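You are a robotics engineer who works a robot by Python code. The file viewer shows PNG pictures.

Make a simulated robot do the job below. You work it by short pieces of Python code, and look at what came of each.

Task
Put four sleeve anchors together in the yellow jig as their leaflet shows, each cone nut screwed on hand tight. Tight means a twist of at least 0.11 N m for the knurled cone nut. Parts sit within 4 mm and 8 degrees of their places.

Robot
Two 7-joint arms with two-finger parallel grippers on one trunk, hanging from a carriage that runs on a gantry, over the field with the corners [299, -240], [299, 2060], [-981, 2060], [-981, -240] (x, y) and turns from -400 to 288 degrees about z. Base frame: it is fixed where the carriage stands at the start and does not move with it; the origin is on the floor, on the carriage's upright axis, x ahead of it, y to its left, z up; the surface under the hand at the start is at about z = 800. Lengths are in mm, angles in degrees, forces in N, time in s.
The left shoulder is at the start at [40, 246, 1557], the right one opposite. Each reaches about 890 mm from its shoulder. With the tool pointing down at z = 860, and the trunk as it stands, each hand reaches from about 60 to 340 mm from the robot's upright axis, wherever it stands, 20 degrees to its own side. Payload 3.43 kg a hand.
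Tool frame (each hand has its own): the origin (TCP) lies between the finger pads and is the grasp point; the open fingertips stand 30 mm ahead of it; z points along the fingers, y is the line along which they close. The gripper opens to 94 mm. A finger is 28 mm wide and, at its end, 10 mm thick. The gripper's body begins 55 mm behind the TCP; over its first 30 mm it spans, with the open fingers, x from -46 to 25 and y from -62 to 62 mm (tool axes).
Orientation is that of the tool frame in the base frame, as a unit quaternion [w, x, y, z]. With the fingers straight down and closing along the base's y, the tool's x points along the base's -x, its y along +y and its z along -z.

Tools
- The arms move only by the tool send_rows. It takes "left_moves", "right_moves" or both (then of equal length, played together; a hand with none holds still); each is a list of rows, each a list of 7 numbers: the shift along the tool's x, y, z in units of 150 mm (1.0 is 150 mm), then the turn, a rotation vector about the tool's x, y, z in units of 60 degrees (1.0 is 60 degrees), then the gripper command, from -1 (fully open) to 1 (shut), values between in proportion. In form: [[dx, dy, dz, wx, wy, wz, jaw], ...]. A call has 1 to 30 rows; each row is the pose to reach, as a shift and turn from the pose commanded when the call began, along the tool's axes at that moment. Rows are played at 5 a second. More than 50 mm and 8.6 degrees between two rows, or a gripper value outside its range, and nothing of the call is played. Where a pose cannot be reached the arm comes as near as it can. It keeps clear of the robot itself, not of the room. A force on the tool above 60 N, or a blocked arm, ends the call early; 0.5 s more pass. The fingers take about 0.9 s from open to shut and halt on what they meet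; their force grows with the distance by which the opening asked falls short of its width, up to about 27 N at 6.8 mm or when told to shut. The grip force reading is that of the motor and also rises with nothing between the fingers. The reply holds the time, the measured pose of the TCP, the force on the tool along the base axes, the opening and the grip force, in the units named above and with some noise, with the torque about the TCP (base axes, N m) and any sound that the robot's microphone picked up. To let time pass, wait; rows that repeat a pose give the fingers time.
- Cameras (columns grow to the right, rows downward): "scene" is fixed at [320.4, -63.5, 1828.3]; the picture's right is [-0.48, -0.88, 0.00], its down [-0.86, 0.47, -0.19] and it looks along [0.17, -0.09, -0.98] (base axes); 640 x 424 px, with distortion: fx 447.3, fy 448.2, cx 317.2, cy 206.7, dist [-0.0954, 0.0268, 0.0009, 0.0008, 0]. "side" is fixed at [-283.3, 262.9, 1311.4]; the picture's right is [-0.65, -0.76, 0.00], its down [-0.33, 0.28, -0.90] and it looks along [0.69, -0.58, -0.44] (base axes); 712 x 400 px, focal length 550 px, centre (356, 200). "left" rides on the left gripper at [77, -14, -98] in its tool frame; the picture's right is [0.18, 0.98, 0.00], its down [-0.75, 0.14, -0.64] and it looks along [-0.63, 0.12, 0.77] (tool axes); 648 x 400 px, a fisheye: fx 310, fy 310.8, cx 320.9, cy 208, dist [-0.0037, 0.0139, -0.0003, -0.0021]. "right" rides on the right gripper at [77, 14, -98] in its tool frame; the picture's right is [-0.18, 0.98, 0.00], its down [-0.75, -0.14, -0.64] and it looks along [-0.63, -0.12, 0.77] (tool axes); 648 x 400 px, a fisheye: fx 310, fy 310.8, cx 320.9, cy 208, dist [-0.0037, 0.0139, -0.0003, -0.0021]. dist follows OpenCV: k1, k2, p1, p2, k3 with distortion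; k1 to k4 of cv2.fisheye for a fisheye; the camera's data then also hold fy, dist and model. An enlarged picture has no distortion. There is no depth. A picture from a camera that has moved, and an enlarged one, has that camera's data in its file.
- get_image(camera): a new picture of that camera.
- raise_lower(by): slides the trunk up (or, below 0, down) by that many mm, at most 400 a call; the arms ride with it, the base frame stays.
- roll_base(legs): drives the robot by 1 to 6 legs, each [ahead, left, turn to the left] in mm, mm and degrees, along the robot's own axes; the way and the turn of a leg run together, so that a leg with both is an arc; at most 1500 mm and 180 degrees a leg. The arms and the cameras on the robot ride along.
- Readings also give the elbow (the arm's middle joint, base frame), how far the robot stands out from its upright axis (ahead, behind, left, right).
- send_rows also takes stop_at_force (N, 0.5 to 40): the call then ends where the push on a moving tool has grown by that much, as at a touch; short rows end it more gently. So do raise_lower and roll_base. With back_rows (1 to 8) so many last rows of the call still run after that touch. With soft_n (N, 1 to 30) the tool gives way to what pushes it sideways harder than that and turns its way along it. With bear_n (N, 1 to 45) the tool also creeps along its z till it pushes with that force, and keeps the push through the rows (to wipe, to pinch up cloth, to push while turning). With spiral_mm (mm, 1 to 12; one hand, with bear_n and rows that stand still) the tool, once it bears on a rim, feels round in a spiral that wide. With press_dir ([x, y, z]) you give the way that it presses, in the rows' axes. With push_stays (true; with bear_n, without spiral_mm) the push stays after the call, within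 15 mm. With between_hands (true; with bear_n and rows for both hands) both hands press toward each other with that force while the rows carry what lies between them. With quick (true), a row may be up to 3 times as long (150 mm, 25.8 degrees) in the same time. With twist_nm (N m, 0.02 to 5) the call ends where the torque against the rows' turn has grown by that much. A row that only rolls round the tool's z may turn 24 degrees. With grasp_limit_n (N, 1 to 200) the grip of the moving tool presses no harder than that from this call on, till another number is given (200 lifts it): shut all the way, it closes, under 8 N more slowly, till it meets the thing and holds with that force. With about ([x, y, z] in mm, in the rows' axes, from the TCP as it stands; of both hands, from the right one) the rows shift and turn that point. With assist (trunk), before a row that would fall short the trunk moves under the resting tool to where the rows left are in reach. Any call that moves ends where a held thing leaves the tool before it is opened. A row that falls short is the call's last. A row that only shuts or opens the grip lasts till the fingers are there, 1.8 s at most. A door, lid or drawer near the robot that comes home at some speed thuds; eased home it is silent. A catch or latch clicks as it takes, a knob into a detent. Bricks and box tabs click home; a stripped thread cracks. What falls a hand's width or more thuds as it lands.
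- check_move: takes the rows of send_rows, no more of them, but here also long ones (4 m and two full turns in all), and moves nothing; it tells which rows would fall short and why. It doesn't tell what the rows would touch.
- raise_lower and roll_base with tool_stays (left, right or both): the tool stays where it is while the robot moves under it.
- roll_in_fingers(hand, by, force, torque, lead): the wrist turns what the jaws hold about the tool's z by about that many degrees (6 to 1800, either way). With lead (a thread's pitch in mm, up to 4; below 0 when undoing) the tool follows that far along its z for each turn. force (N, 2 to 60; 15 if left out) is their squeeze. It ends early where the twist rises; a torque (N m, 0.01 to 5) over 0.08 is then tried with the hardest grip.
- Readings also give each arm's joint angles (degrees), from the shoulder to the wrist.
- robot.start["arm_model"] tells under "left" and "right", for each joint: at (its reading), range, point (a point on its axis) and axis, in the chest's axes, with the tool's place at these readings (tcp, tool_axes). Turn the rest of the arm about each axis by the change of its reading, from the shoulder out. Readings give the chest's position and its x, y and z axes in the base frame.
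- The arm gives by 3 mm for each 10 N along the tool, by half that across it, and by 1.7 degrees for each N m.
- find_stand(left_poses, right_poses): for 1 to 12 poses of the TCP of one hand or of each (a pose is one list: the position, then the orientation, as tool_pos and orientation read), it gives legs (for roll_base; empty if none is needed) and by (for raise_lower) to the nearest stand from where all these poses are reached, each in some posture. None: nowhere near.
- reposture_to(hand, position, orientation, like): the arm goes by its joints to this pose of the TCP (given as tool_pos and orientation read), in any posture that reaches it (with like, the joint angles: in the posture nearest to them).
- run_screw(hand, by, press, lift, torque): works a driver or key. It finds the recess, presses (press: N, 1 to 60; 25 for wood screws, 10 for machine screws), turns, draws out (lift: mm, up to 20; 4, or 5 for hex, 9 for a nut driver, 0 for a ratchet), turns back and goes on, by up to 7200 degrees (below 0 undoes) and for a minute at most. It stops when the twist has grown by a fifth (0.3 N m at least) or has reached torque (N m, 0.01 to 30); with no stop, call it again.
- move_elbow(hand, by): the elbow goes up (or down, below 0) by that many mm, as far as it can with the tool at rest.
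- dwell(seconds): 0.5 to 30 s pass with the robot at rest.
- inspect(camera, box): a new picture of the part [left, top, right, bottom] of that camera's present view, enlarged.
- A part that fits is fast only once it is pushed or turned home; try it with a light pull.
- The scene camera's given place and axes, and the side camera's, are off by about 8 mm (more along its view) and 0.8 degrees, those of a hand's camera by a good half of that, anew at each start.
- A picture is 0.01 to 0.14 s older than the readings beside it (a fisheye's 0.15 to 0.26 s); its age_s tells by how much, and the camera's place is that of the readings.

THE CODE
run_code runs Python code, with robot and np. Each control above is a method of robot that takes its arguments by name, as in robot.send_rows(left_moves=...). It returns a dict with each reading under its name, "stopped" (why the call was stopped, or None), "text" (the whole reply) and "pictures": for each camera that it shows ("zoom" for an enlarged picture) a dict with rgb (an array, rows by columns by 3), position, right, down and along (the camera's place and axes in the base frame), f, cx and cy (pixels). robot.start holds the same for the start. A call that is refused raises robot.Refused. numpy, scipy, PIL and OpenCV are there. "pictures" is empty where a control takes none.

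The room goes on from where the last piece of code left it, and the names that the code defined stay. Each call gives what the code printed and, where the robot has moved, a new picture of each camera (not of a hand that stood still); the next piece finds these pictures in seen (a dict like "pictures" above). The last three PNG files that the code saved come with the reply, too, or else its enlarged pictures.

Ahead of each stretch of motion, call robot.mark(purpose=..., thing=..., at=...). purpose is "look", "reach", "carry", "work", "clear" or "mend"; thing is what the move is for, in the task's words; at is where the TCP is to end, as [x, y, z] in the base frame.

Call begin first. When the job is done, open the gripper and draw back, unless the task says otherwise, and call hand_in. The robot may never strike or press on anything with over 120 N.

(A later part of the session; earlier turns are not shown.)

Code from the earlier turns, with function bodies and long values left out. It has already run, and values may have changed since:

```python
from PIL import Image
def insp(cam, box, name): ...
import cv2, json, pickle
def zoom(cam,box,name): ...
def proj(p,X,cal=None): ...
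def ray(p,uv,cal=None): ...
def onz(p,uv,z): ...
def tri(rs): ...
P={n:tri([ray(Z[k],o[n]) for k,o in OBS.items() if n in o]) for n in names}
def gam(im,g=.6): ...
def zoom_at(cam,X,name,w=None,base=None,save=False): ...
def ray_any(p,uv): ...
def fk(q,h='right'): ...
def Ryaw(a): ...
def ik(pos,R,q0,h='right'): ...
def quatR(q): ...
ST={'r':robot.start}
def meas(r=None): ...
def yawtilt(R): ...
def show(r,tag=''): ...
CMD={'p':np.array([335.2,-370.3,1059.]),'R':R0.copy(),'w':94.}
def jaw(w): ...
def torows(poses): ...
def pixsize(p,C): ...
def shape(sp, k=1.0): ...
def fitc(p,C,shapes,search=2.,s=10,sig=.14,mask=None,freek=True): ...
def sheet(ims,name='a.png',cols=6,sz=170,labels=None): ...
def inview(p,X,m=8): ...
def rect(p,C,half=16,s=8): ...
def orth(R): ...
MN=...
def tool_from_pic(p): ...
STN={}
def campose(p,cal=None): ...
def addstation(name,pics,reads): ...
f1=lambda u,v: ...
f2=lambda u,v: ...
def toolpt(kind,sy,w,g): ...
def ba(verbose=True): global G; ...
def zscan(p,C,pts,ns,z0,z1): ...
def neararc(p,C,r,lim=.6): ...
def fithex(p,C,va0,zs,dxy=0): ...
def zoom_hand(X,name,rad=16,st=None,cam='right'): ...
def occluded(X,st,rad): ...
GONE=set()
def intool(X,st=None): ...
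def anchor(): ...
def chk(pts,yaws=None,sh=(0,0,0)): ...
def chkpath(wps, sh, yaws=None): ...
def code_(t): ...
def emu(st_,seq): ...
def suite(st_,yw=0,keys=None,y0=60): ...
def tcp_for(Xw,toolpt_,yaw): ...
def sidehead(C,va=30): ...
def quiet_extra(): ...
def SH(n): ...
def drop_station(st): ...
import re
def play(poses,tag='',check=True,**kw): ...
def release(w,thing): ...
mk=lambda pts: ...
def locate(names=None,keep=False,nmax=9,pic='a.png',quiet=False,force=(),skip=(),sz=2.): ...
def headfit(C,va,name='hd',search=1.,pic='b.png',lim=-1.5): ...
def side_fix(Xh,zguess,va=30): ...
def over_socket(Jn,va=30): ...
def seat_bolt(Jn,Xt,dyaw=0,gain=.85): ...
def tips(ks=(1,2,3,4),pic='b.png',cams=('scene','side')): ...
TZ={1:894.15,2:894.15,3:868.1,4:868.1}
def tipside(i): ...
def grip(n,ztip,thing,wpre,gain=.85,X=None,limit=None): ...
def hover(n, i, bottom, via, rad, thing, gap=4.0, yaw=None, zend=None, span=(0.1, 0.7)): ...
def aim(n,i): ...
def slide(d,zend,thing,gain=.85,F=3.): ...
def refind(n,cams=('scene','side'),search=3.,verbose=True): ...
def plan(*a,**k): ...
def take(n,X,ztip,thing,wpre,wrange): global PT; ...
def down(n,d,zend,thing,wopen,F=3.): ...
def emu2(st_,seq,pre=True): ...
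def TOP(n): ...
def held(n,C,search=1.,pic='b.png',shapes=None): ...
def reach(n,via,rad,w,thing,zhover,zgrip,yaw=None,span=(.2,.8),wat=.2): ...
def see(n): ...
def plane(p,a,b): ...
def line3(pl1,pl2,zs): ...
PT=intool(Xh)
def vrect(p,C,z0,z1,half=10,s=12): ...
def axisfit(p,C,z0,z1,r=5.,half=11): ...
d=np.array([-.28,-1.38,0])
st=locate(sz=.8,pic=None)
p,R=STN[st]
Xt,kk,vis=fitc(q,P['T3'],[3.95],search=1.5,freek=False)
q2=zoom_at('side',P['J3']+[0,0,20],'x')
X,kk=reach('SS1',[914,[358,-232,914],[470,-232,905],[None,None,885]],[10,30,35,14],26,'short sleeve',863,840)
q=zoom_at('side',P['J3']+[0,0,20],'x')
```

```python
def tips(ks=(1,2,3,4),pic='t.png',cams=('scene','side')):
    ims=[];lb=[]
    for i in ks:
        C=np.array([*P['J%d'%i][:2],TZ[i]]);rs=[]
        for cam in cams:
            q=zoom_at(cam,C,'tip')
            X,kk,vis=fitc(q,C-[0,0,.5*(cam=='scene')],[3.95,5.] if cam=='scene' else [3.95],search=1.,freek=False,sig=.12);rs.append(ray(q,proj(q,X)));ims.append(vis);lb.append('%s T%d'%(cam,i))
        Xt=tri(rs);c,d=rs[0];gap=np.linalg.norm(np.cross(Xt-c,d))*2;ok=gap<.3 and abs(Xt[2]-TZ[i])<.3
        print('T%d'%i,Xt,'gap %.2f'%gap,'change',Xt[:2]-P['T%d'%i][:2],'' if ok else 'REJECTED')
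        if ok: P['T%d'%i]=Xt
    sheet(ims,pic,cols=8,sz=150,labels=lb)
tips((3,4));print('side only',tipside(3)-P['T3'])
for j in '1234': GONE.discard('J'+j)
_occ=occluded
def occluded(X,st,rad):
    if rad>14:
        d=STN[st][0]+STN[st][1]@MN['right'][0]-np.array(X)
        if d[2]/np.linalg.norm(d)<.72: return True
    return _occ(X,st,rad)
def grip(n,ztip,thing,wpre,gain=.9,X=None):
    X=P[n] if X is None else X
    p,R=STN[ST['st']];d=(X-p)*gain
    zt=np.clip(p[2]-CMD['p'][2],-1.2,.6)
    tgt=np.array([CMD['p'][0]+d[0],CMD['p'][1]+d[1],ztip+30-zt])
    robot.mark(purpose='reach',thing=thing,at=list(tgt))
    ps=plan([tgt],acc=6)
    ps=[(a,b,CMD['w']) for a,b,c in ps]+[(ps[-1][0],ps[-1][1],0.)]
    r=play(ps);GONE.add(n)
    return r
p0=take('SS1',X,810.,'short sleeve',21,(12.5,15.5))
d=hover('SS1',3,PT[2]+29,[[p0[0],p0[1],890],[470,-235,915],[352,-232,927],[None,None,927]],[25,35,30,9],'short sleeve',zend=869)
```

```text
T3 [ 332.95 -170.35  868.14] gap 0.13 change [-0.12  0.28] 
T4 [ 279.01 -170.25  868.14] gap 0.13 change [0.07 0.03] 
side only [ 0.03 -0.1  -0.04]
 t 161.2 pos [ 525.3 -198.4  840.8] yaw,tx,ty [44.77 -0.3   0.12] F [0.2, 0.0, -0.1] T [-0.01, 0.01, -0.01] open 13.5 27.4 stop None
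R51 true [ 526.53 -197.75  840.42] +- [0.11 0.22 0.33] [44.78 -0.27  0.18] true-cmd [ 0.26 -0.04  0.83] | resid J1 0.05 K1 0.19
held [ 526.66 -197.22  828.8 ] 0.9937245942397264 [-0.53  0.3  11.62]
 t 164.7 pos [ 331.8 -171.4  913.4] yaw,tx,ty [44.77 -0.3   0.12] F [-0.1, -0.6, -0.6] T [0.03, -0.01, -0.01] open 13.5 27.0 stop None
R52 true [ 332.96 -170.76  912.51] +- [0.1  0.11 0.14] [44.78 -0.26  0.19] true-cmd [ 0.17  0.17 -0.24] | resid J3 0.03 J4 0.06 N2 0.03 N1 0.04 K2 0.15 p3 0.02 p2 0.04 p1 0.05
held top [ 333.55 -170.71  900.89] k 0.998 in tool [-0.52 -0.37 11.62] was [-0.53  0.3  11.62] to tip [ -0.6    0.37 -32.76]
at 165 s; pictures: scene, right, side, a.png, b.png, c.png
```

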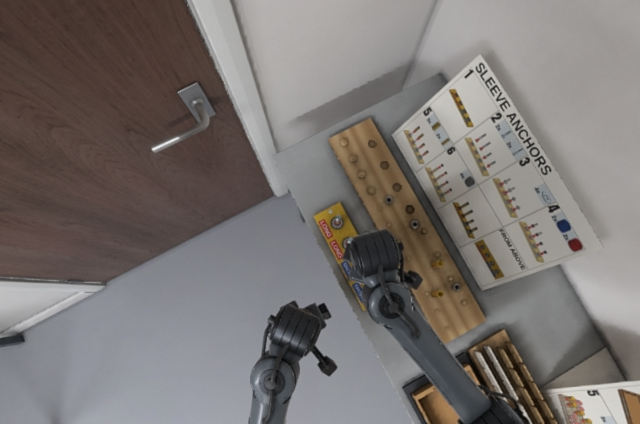

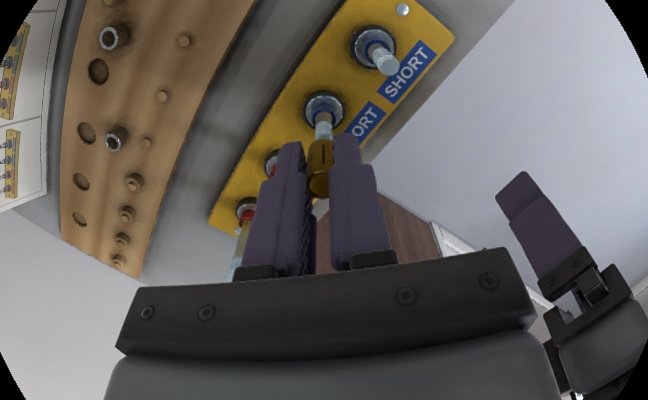

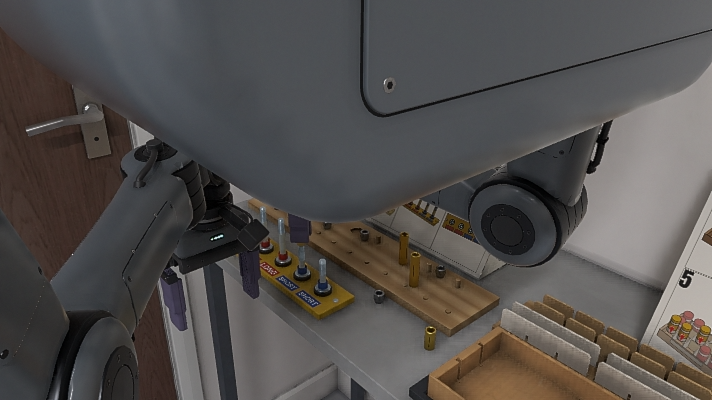

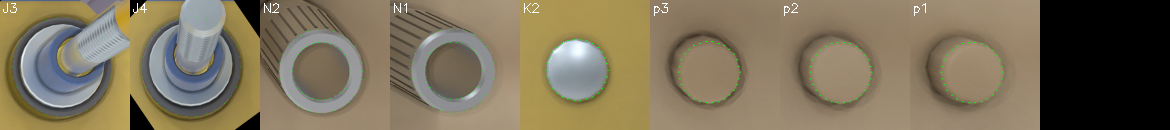

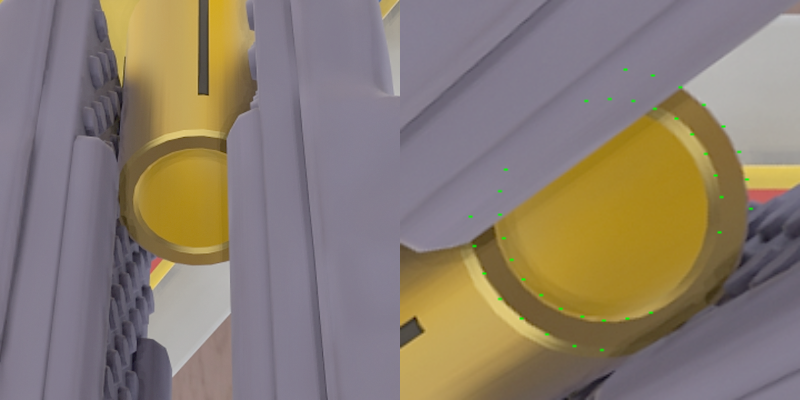

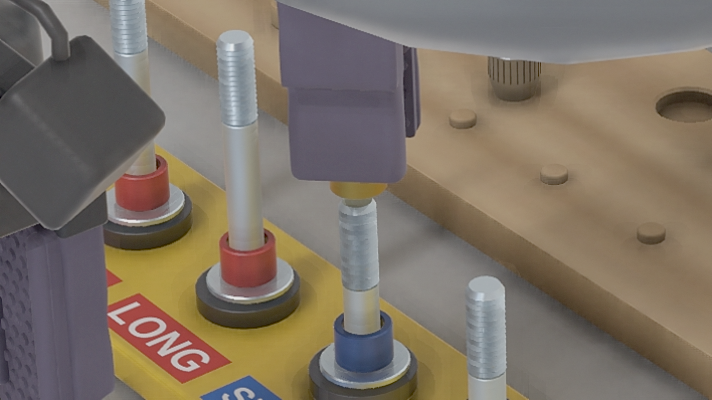

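```python
def slide(d,zend,thing,k=.45,F=4.):
    e=STN[ST['st']][0]-CMD['p']
    p0=CMD['p']+[d[0]+k*e[0],d[1]+k*e[1],0];L=p0[2]-zend
    zs=[1.5,3.5,6,9]+list(np.linspace(14,L-3,max(2,int((L-17)/5)+1)))+[L-1,L] if L>22 else list(np.linspace(1.5,L,max(3,int(L/2.5))))
    robot.mark(purpose='carry',thing=thing,at=[p0[0],p0[1],zend])
    r=play([(p0-[0,0,z],CMD['R'],0.) for z in zs],stop_at_force=F)
    if not r['stopped']: CMD['p']=CMD['p']+(1-k)*e*[1,1,0]
    return r
refind('SS2',cams=('scene','side'))
d=np.array([-.52,.3,0]);zend=829.8+PT[2]+29
r=slide(d,zend,'short sleeve');assert meas()[0][2]<zend+3
release(26,'short sleeve')
X,kk=reach('SS2',[915,[230,-205,915],[None,None,895]],[9,40,18],26,'short sleeve',863,840)
q=zoom_at('side',P['J3']+[0,0,20],'x');Image.fromarray(gam(q['rgb'])).save('c.png');print(ST['r']['right_elbow'])
```

```text
refind SS2 [array([ 2.21, -1.68]), array([ 0.01, -0.05])]
 t 167.5 pos [ 331.1 -168.5  872. ] yaw,tx,ty [44.77 -0.3   0.12] F [-0.5, -0.3, 3.7] T [0.0, 0.02, -0.01] open 13.5 28.2 stop None
 t 168.3 pos [ 332.6 -169.8  869.8] yaw,tx,ty [44.77 -0.3   0.12] F [0.0, -0.1, -0.5] T [0.01, 0.01, 0.02] open 26.5 0.0 stop None
 t 171.8 pos [  96.9 -209.8  863.1] yaw,tx,ty [44.92 -0.15  0.06] F [0.6, 0.6, -0.3] T [0.01, -0.01, -0.02] open 26.5 0.1 stop None
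R53 true [  95.92 -209.89  862.37] +- [0.21 0.12 0.19] [44.93 -0.14  0.09] true-cmd [ 0.33  0.73 -0.63] | resid SL2 0.27 N3 0.03 SL1 0.09 N2 0.05 p4 0.01
SS2 seen [  95.75 -210.41  828.8 ] k 0.995 vs map [0.16 0.21] in tool [ 0.39 -0.23 33.57]
[-254.4, -172.7, 1109.1]
at 172 s; pictures: scene, right, side, a.png, b.png, c.png
```

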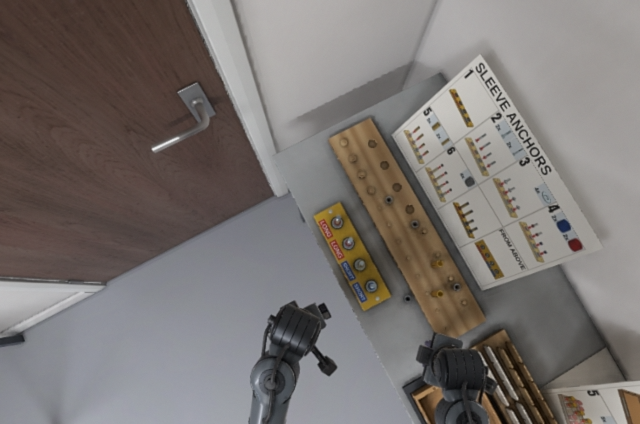

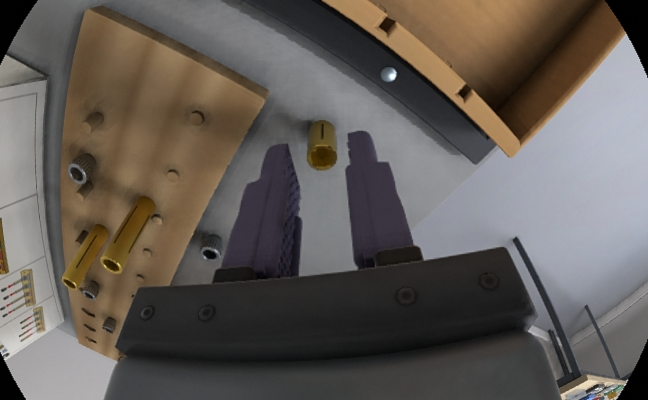

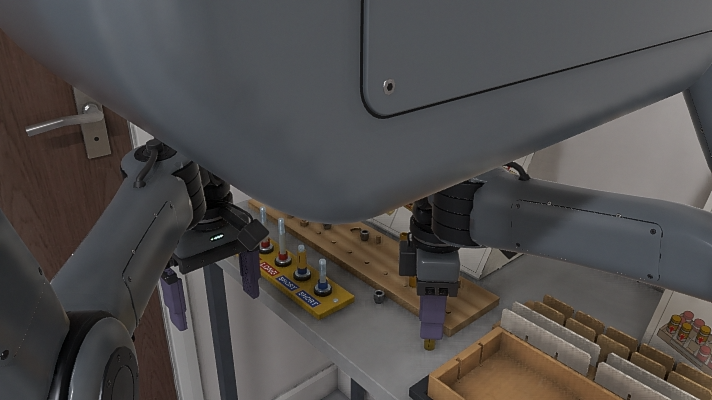

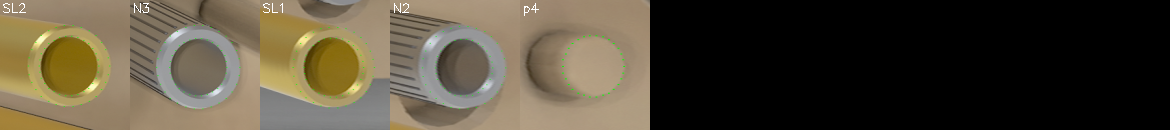

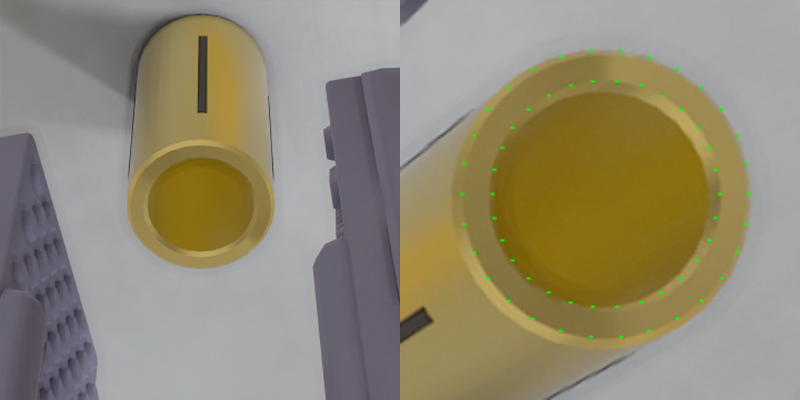

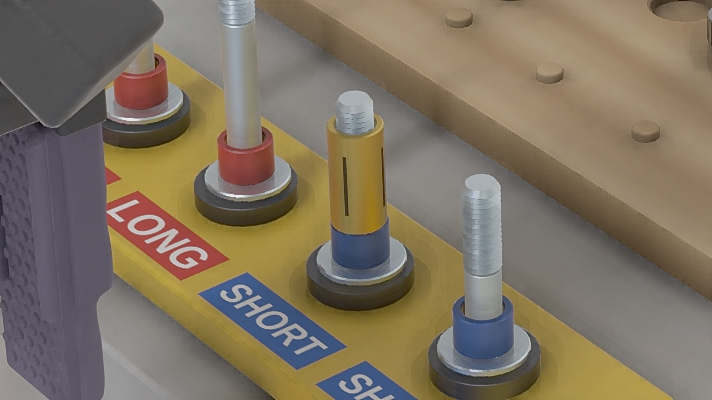

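```python
def held(n,C,search=1.,pic='b.png',shapes=None):
    st=ST['st'];sh=shapes or TOP(n);q=zoom_hand(C,st+'held',sh[0]+9,st)
    p,R=STN[st];w=ST['r']['right_opening'];zt=(R.T@(C-p))[2]
    hi=w/2-1.5 if zt>18 else (1.5 if zt>5 else 0.)
    def mk(pts):
        y=np.column_stack([pts,0*pts[:,0]])@R[:,1];return (y<hi)&(y>-w/2+(.0 if zt>5 else 1.))
    X,kk,vis=fitc(q,C,sh,search=search,mask=mk,freek=zt>18,sig=.08)
    if pic: Image.fromarray(np.hstack([gam(cv2.resize(q['rgb'],(400,400))),cv2.resize(vis,(400,400))])).save(pic)
    return X,kk
tips((1,2,4))
p0=take('SS2',X,810.,'short sleeve',21,(12.5,15.5))
d=hover('SS2',4,PT[2]+29,[[p0[0],p0[1],895],[235,-180,927],[None,None,927]],[25,25,9],'short sleeve',zend=870)
```

```text
T1 [ 440.89 -170.43  894.13] gap 0.02 change [-0.07  0.02] 
T2 [ 386.86 -170.49  894.12] gap 0.08 change [ 0.01 -0.  ] 
T4 [ 278.97 -170.29  868.16] gap 0.02 change [-0.05 -0.04] 
 t 173.6 pos [  95.2 -211.   841.3] yaw,tx,ty [44.77 -0.15  0.06] F [-0.8, -0.2, 0.2] T [0.01, -0.02, 0.05] open 13.5 27.0 stop None
R54 true [  96.31 -211.18  840.05] +- [0.25 0.18 0.14] [44.88 -0.2   0.1 ] true-cmd [ 0.87 -0.08 -0.57] | resid N3 0.06 SL1 0.06 N2 0.09
held [  96.52 -211.22  828.8 ] 1.0 [-0.16 -0.17 11.25]
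 t 176.9 pos [ 276.3 -169.5  913.3] yaw,tx,ty [44.77 -0.15  0.06] F [-0.5, -0.3, -0.7] T [-0.01, -0.01, -0.01] open 13.5 26.7 stop None
R55 true [ 277.8  -169.71  912.23] +- [0.11 0.12 0.17] [44.81 -0.19  0.06] true-cmd [-0.94  0.57 -0.18] | resid J4 0.06 K2 0.08 N2 0.02 N1 0.07 p4 0.06 p3 0.04 p2 0.03 p1 0.03 K1 0.19
held top [ 278.05 -169.85  900.98] k 1.000 in tool [-0.12 -0.25 11.25] was [-0.16 -0.17 11.25] to tip [  0.92  -0.44 -32.82]
at 177 s; pictures: scene, right, side, a.png, b.png, c.png
```

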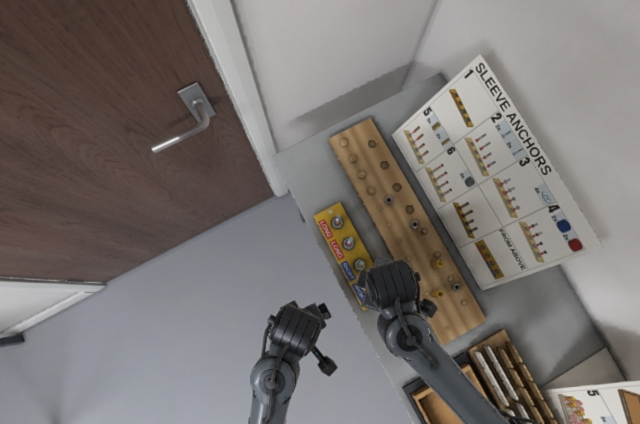

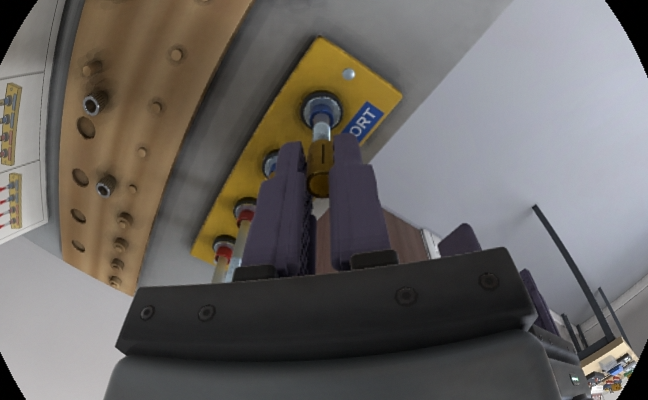

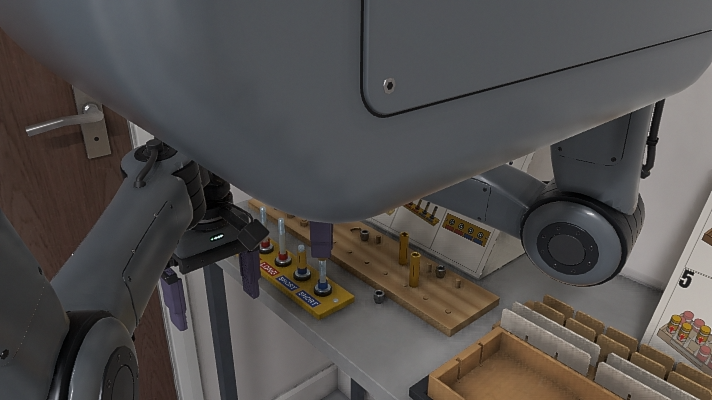

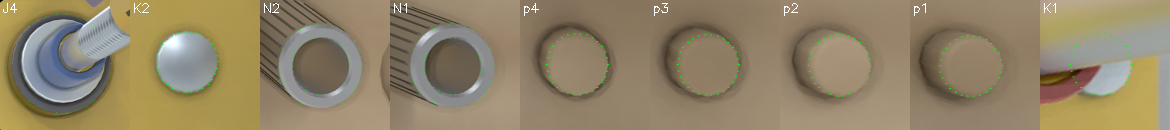

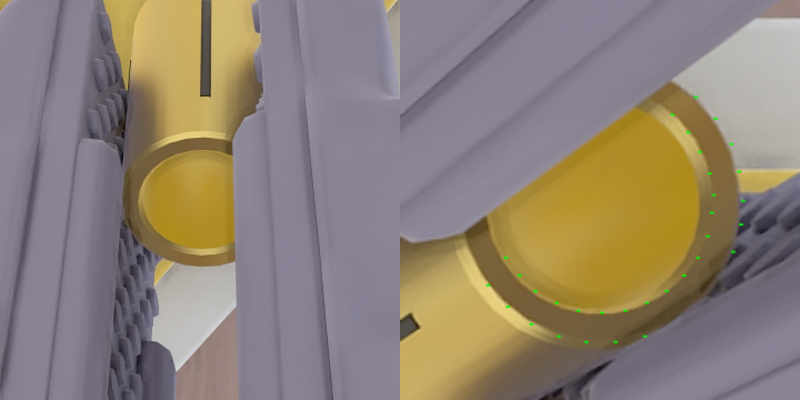

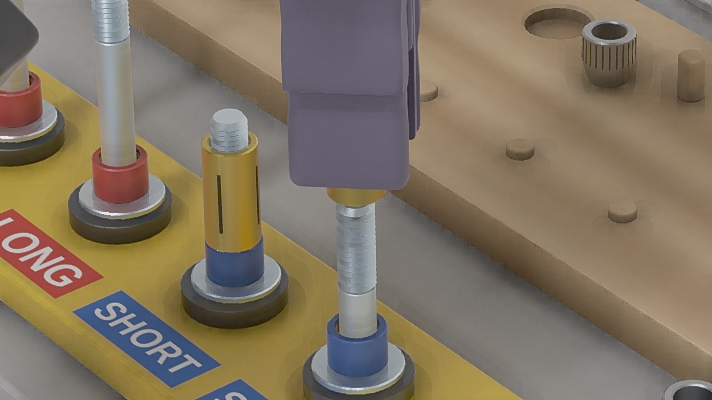

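```python
refind('SL2',cams=('side',))
zend=830.1+PT[2]+29
r=slide(d,zend,'short sleeve',k=.3);assert meas()[0][2]<zend+3
release(26,'short sleeve');YW=55
X,kk=reach('SL2',[920,[None,None,922]],[12,12],26,'long sleeve',903,866)
q=zoom_at('side',P['J3']+[0,0,20],'x');Image.fromarray(gam(q['rgb'])).save('c.png')
```

```text
refind SL2 [array([ 0.11, -0.36])]
 t 180.2 pos [ 278.9 -170.5  872.4] yaw,tx,ty [44.77 -0.15  0.06] F [0.1, 0.6, 0.8] T [-0.03, -0.01, -0.02] open 13.5 27.2 stop stopped in row 12 (right hand): the force on the tool changed by as much as was asked; the commanded pose now lies on the row's line, as far along as the tool got
   !! ["stopped in row 12 (right hand): the force on the tool changed by as much as was asked; the commanded pose now lies on the row's line, as far along as the tool got"]
 t 181.2 pos [ 278.8 -170.5  872.4] yaw,tx,ty [44.77 -0.15  0.06] F [0.1, -1.2, 0.1] T [-0.04, 0.03, 0.01] open 25.8 0.0 stop None
 t 184.1 pos [ 198.8 -284.9  903.2] yaw,tx,ty [55.03  0.05  0.15] F [-0.1, -0.7, -0.3] T [0.01, -0.02, 0.05] open 25.8 0.1 stop None
R56 true [ 198.08 -286.27  902.63] +- [0.11 0.09 0.19] [55.09 -0.06  0.22] true-cmd [ 0.02  0.12 -0.37] | resid SL1 0.09 N3 0.02 N2 0.03 N1 0.03 p3 0.05 p2 0.01 p1 0.16
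SL2 seen [ 198.35 -286.08  868.77] k 0.998 vs map [0.3  0.31] in tool [-0.42 -0.21 33.85]
at 184 s; pictures: scene, right, side, a.png, b.png, c.png
```

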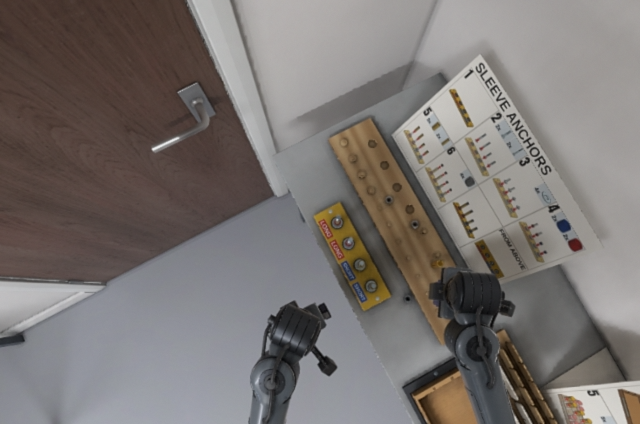

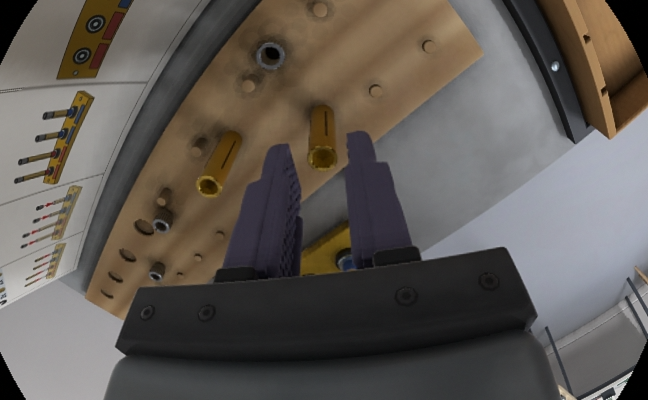

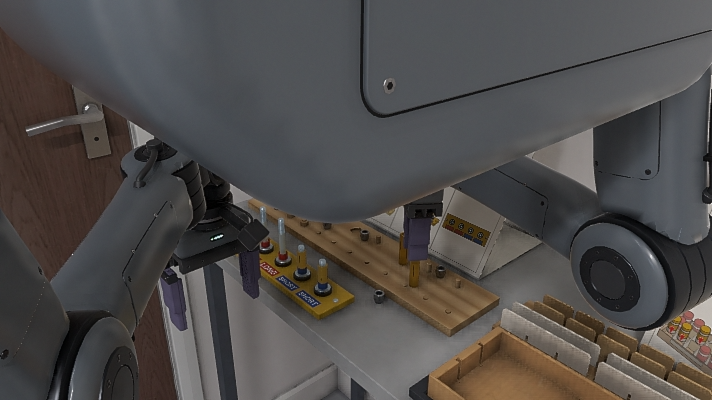

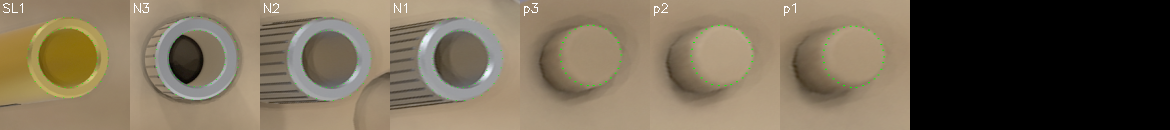

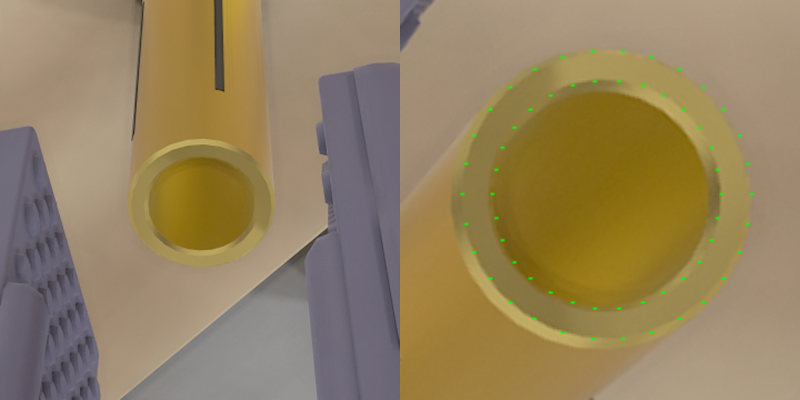

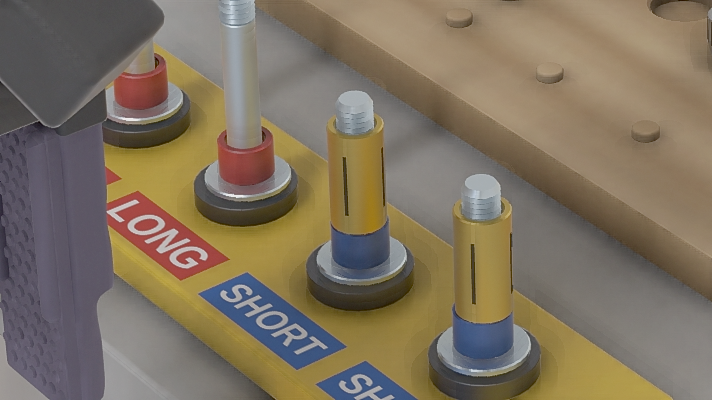

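```python
def bottomfit(C,r_=7.5,pic='d.png'):
    st=ST['st'];q=zoom_hand(C,st+'bot',16,st);dv=np.array(C[:2])-campose(q)[0][:2];dv/=np.linalg.norm(dv)
    X,kk,vis=fitc(q,C,[r_],search=1.,mask=lambda pts:pts@dv<-1.,freek=False,sig=.08)
    Image.fromarray(np.hstack([gam(cv2.resize(q['rgb'],(400,400))),cv2.resize(vis,(400,400))])).save(pic);return X
p0=take('SL2',X,838.,'long sleeve',21,(12.5,15.5))
p_,R_=STN[ST['st']];Xb=bottomfit(p_+R_@PT-[0,0,54.8]);PB=intool(Xb);print('bottom in tool',PB)
d=hover('SL2',2,PT[2]+55,[[p0[0],p0[1],925],[335,-215,964],[None,None,964]],[25,25,8],'long sleeve',zend=884)
p_,R_=STN[ST['st']];Xb=bottomfit(p_+R_@PB);print('bottom',Xb,intool(Xb),'to tip',P['T2']-Xb)
```

```text
t 186.3 pos [ 198.  -286.3  867.4] yaw,tx,ty [55.03  0.05  0.15] F [0.7, 0.1, 0.8] T [0.0, -0.01, 0.0] open 13.2 27.0 stop None
R57 true [ 198.14 -285.54  867.61] +- [0.13 0.08 0.15] [55.07  0.03  0.21] true-cmd [-0.17  0.69 -0.77] | resid N3 0.03 SL1 0.03 N2 0.00 p3 0.03
held [ 198.12 -285.97  868.77] 1.0 [ 0.37 -0.23 -1.17]
bottom in tool [ 1.02 -0.25 53.63]
 t 189.8 pos [ 385.7 -170.3  952.1] yaw,tx,ty [55.03  0.05  0.15] F [0.5, -0.3, 0.0] T [0.0, -0.02, -0.02] open 13.2 27.2 stop None
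R58 true [ 386.46 -169.82  952.58] +- [0.17 0.14 0.22] [55.09 -0.    0.18] true-cmd [-0.43  0.24  0.63] | resid J2 0.11 J3 2.60 N1 0.05 K1 0.03 p1 0.08
held top [ 386.49 -170.21  953.75] k 1.000 in tool [ 0.3  -0.25 -1.17] was [ 0.37 -0.23 -1.17] to tip [  0.37  -0.28 -59.63]
bottom [ 386.05 -170.49  898.95] [ 0.68 -0.19 53.63] to tip [ 0.81 -0.   -4.83]
at 190 s; pictures: scene, right, side, b.png, c.png, d.png
```

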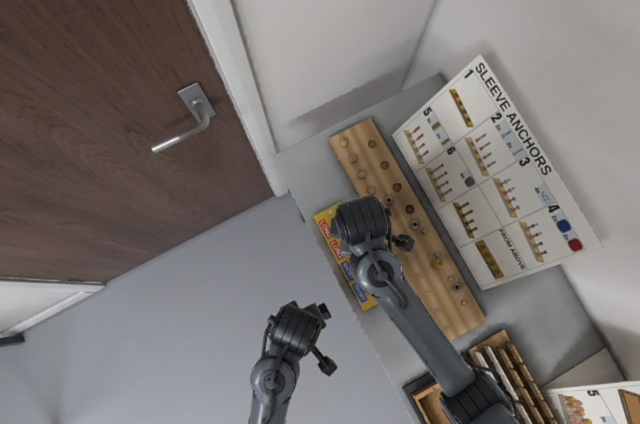

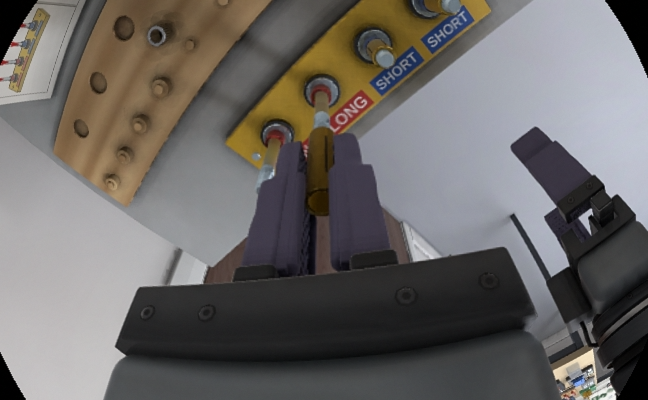

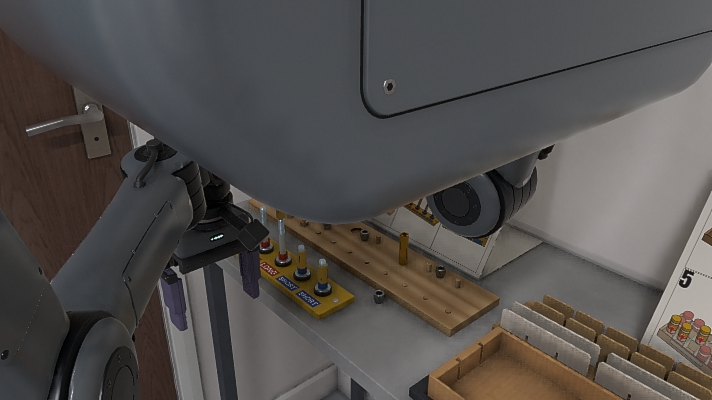

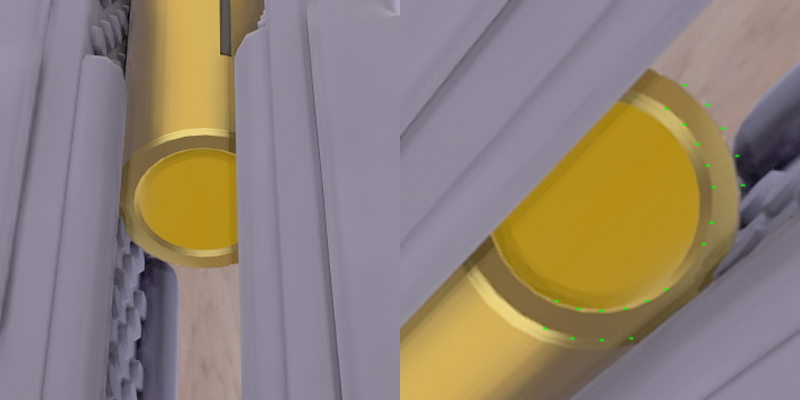

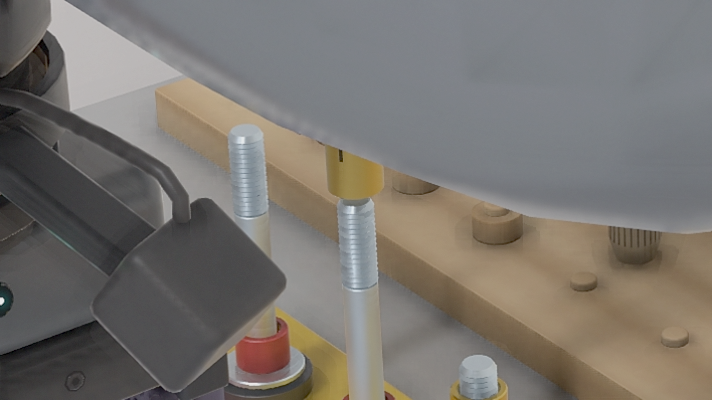

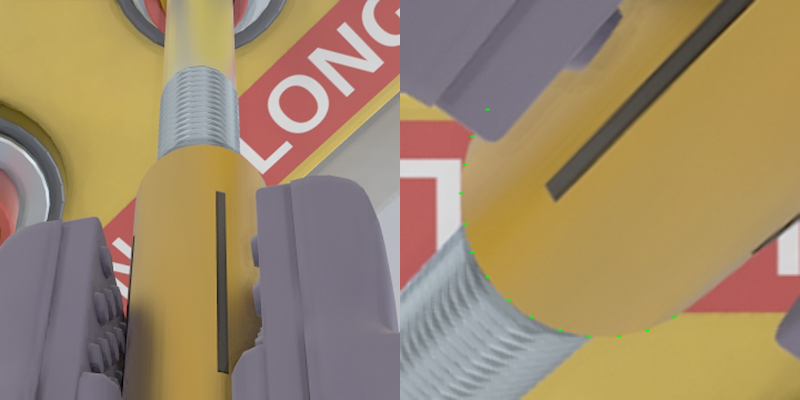

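```python
refind('SL1',cams=('side','scene'))
d=np.array([.6,-.2,0]);zend=830.2+PT[2]+55
r=slide(d,zend,'long sleeve',k=.35);assert meas()[0][2]<zend+3
release(26,'long sleeve')
X,kk=reach('SL1',[944,[None,None,925]],[12,12],26,'long sleeve',903,868)
q=zoom_at('side',P['J2']+[0,0,35],'x');Image.fromarray(gam(q['rgb'])).save('c.png')
```

```text
refind SL1 [array([-0.07,  0.01]), array([ 0.05, -0.07])]
 t 193.5 pos [ 387.5 -170.1  885.4] yaw,tx,ty [55.03  0.1   0.31] F [-0.3, -0.1, 1.2] T [0.03, 0.1, 0.04] open 13.2 27.1 stop None
 t 194.3 pos [ 388.4 -170.8  884.3] yaw,tx,ty [55.03  0.05  0.15] F [-0.3, 0.7, 0.0] T [-0.01, -0.03, -0.04] open 26.8 0.1 stop None
 t 197.6 pos [ 254.9 -320.5  903.2] yaw,tx,ty [55.03  0.05  0.15] F [0.6, -0.3, -0.8] T [-0.04, 0.01, 0.01] open 26.8 0.3 stop None
R59 true [ 254.42 -319.66  903.8 ] +- [0.13 0.14 0.26] [55.08  0.03  0.19] true-cmd [ 0.66 -0.5   0.8 ] | resid N3 0.12 N4 0.16 p4 0.10 K2 0.25
SL1 seen [ 254.   -318.83  868.76] k 0.996 vs map [0.24 0.34] in tool [-0.5   0.72 35.03]
at 198 s; pictures: scene, right, side, a.png, b.png, c.png
```

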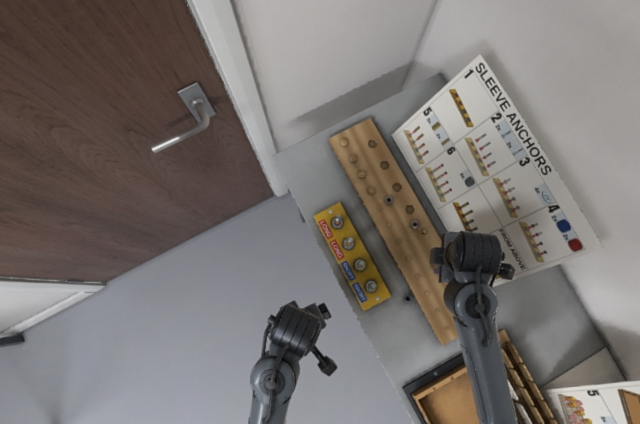

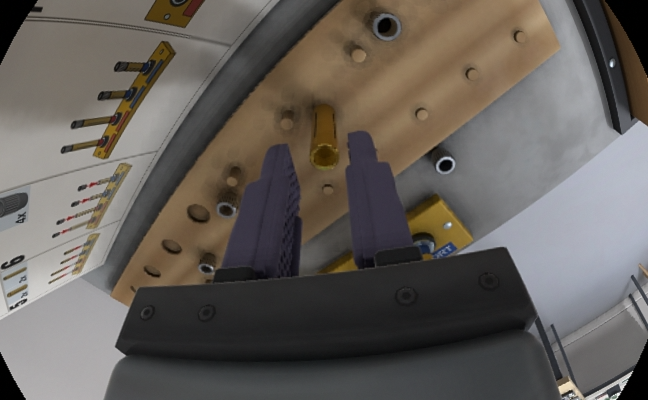

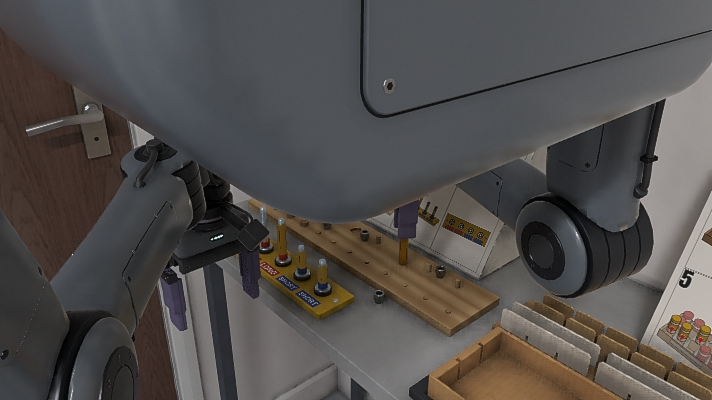

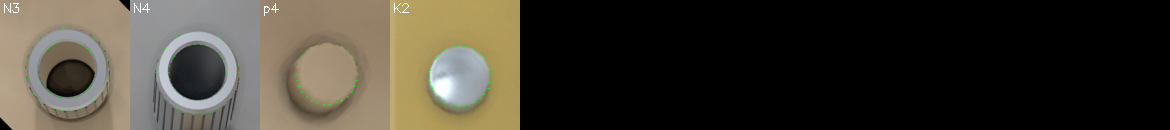

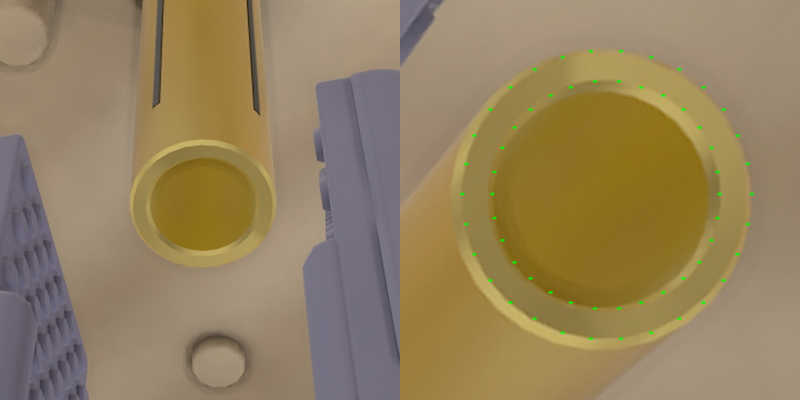

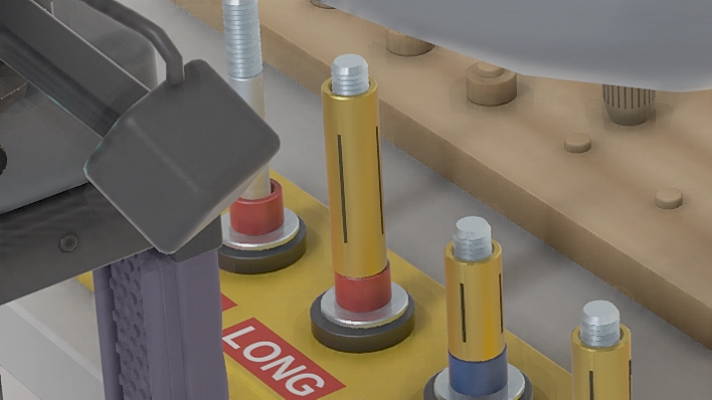

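```python
tips((1,2))
p0=take('SL1',X,838.,'long sleeve',21,(12.5,15.5))
p_,R_=STN[ST['st']];Xb=bottomfit(p_+R_@PT-[0,0,54.8]);PB=intool(Xb);print('bottom in tool',PB)
d=hover('SL1',1,PT[2]+55,[[p0[0],p0[1],925],[385,-225,964],[None,None,964]],[25,25,8],'long sleeve',zend=884)
p_,R_=STN[ST['st']];Xb=bottomfit(p_+R_@PB);print('bottom',Xb,intool(Xb),'to tip',P['T1']-Xb)
```

```text
T1 [ 440.91 -170.43  894.13] gap 0.02 change [0.01 0.  ] 
T2 [ 386.25 -169.77  894.58] gap 0.55 change [-0.61  0.72] REJECTED
 t 199.7 pos [ 252.8 -319.8  868. ] yaw,tx,ty [55.03  0.1   0.31] F [-0.8, 0.5, -0.4] T [0.0, -0.03, -0.04] open 13.6 27.0 stop None
R60 true [ 253.75 -318.9   867.92] +- [0.13 0.09 0.13] [55.09  0.07  0.26] true-cmd [ 0.37 -0.49  0.52] | resid N3 0.19 N2 0.01 N4 0.08 p4 0.15
held [ 254.1  -318.78  868.76] 1.0 [-0.3  -0.22 -0.84]
bottom in tool [ 0.14 -0.31 53.96]
 t 203.2 pos [ 440.5 -170.4  952.4] yaw,tx,ty [55.03  0.1   0.31] F [-0.2, -0.4, -0.3] T [0.03, 0.04, 0.03] open 13.6 26.8 stop None
R61 true [ 440.26 -170.31  952.23] +- [0.15 0.17 0.43] [55.1   0.04  0.27] true-cmd [-0.3   0.24 -0.06] | resid J1 0.02 J2 2.31 K1 0.10
held top [ 440.64 -170.22  953.07] k 1.000 in tool [-0.29 -0.26 -0.84] was [-0.3  -0.22 -0.84] to tip [  0.27  -0.21 -58.94]
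bottom [ 440.16 -170.52  898.27] [ 0.11 -0.27 53.96] to tip [ 0.75  0.1  -4.14]
at 203 s; pictures: scene, right, side, b.png, c.png, d.png
```

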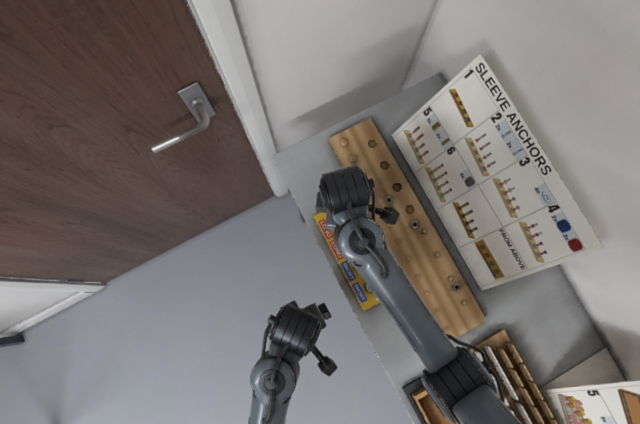

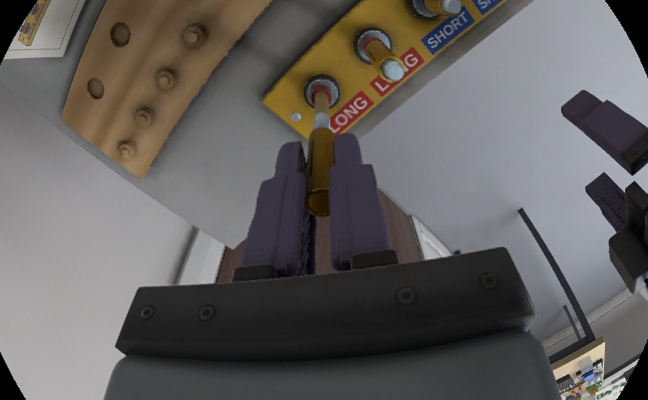

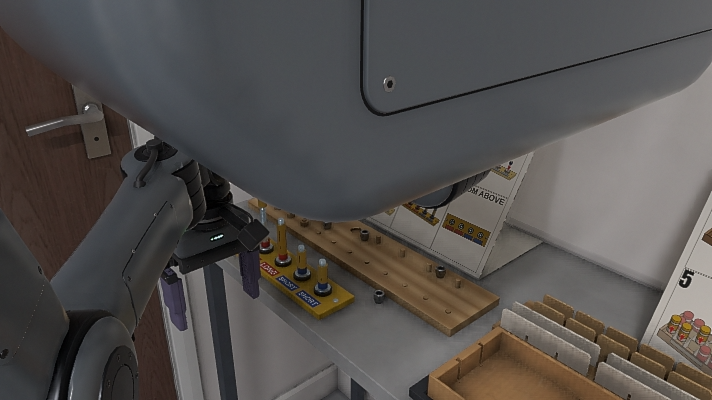

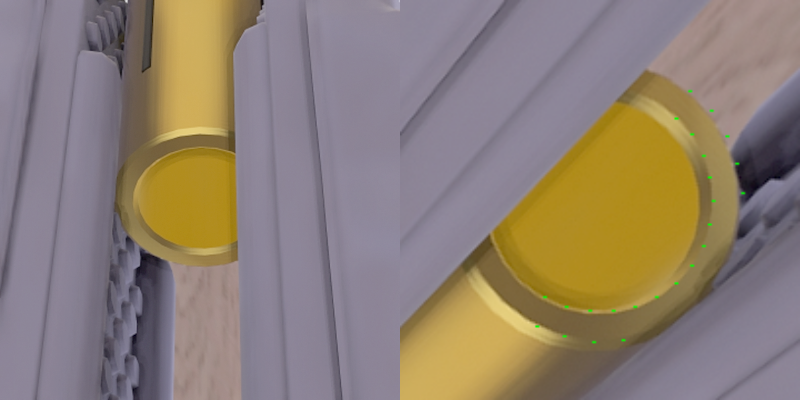

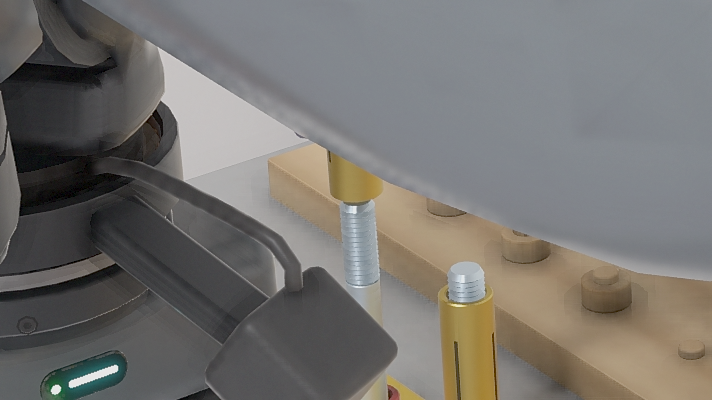

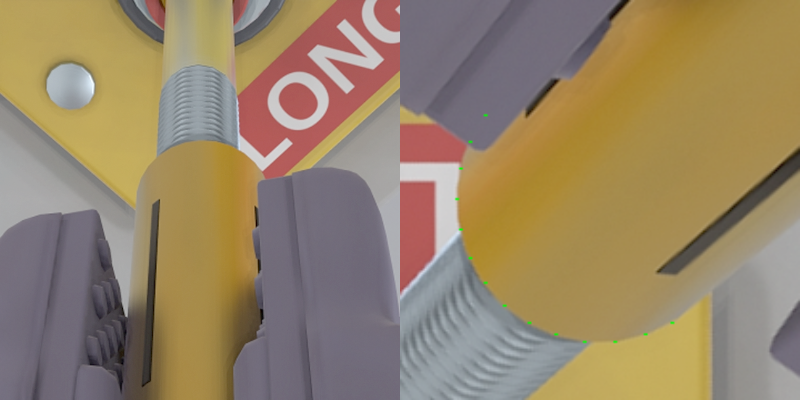

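```python
d=np.array([.5,-.08,0]);zend=830.3+PT[2]+55
r=slide(d,zend,'long sleeve',k=.35);assert meas()[0][2]<zend+3
r=release(26,'long sleeve');print([l for l in r['text'].split('\n') if 'allow' in l or 'chest pos' in l or 'left_tool' in l or 'right_joint' in l])
def sweep(x,z,sh):
    out=[]
    for ys in ([80,110,130,150,165],[30,0,-30,-60,-90,-120,-150,-175]):
        ps=[(CMD['p']+[0,0,55]-np.array([0,0,sh[2]]),CMD['R'],9.),(np.array([x,-170,z])-sh,Ryaw(55),9.)]+[(np.array([x,-170,z])-sh,Ryaw(y),9.) for y in ys]
        t=robot.check_move(right_moves=torows(ps))['text']
        m=re.search(r'short: row (\d+)',t);out.append('all' if not m else 'fails at %s (%s)'%(([55,55]+ys)[int(m.group(1))-1],t.split('(')[1][7:40]))
    return out
for sh in [(0,0,0),(0,0,50),(0,50,50)]:
    for x,z in [(441,928),(387,928),(333,902),(279,902)]: print(sh,x,sweep(x,z,np.array(sh)))
```

```text
t 205.6 pos [ 440.8 -170.3  922.4] yaw,tx,ty [55.03  0.1   0.31] F [-1.5, 0.4, -0.2] T [-0.02, 0.0, -0.01] open 13.6 26.7 stop stopped in row 10 (right hand): the force on the tool changed by as much as was asked; the commanded pose now lies on the row's line, as far along as the tool got
   !! ["stopped in row 10 (right hand): the force on the tool changed by as much as was asked; the commanded pose now lies on the row's line, as far along as the tool got"]
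Traceback (most recent call last):
  File "code89", line 3, in <module>
    r=slide(d,zend,'long sleeve',k=.35);assert meas()[0][2]<zend+3
                                               ^^^^^^^^^^^^^^^^^^^
AssertionError
at 206 s; pictures: scene, right, side
```

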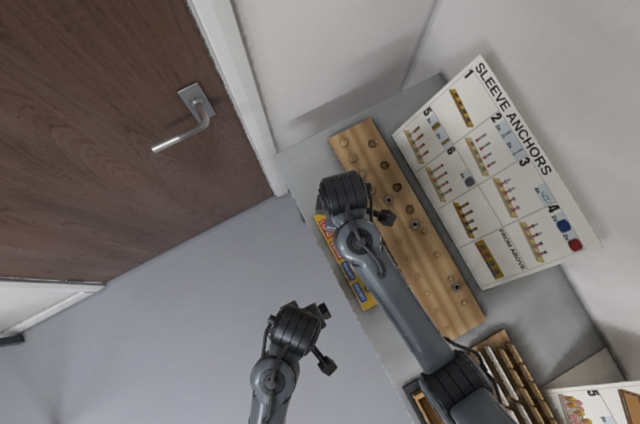

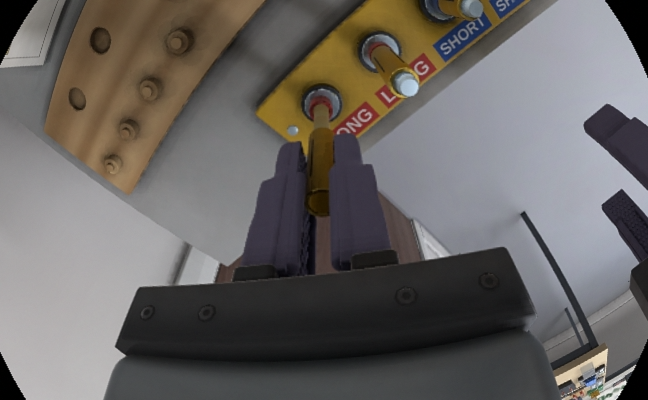

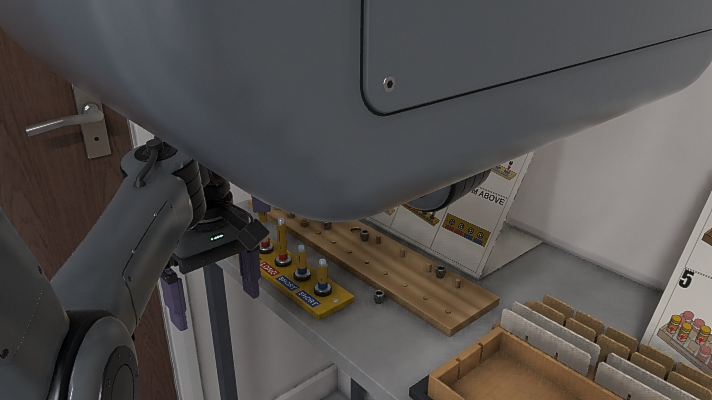

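```python
GONE.update(['J2','J3','J4'])
st=locate(sz=.8);p_,R_=STN[st];Xb=bottomfit(p_+R_@PB);Xt_,_=held('SL1',p_+R_@PT);print('bottom',Xb,intool(Xb),'top',Xt_,intool(Xt_),'tip was',P['T1'])
qh=zoom_hand([441,-170.4,848],'y',22,st);o2=axisfit(qh,P['T1'],836,862);print(o2[:3])
q=zoom_at('side',P['J1']+[0,0,55],'x');Image.fromarray(gam(q['rgb'])).save('c.png')
```

```text
R62 true [ 440.92 -169.51  923.59] +- [0.19 0.18 0.48] [55.08  0.07  0.26] true-cmd [0.12 0.79 1.19] | resid J1 0.01 K1 0.08
bottom [ 440.8  -169.69  869.63] [ 0.12 -0.24 53.96] top [ 441.31 -169.43  924.43] [-0.3  -0.27 -0.84] tip was [ 440.91 -170.43  894.13]
(np.float64(-0.07000000000001583), np.float64(4.8), array([ 0.7 , -0.72,  0.  ]))
at 206 s; pictures: d.png, b.png, c.png
```

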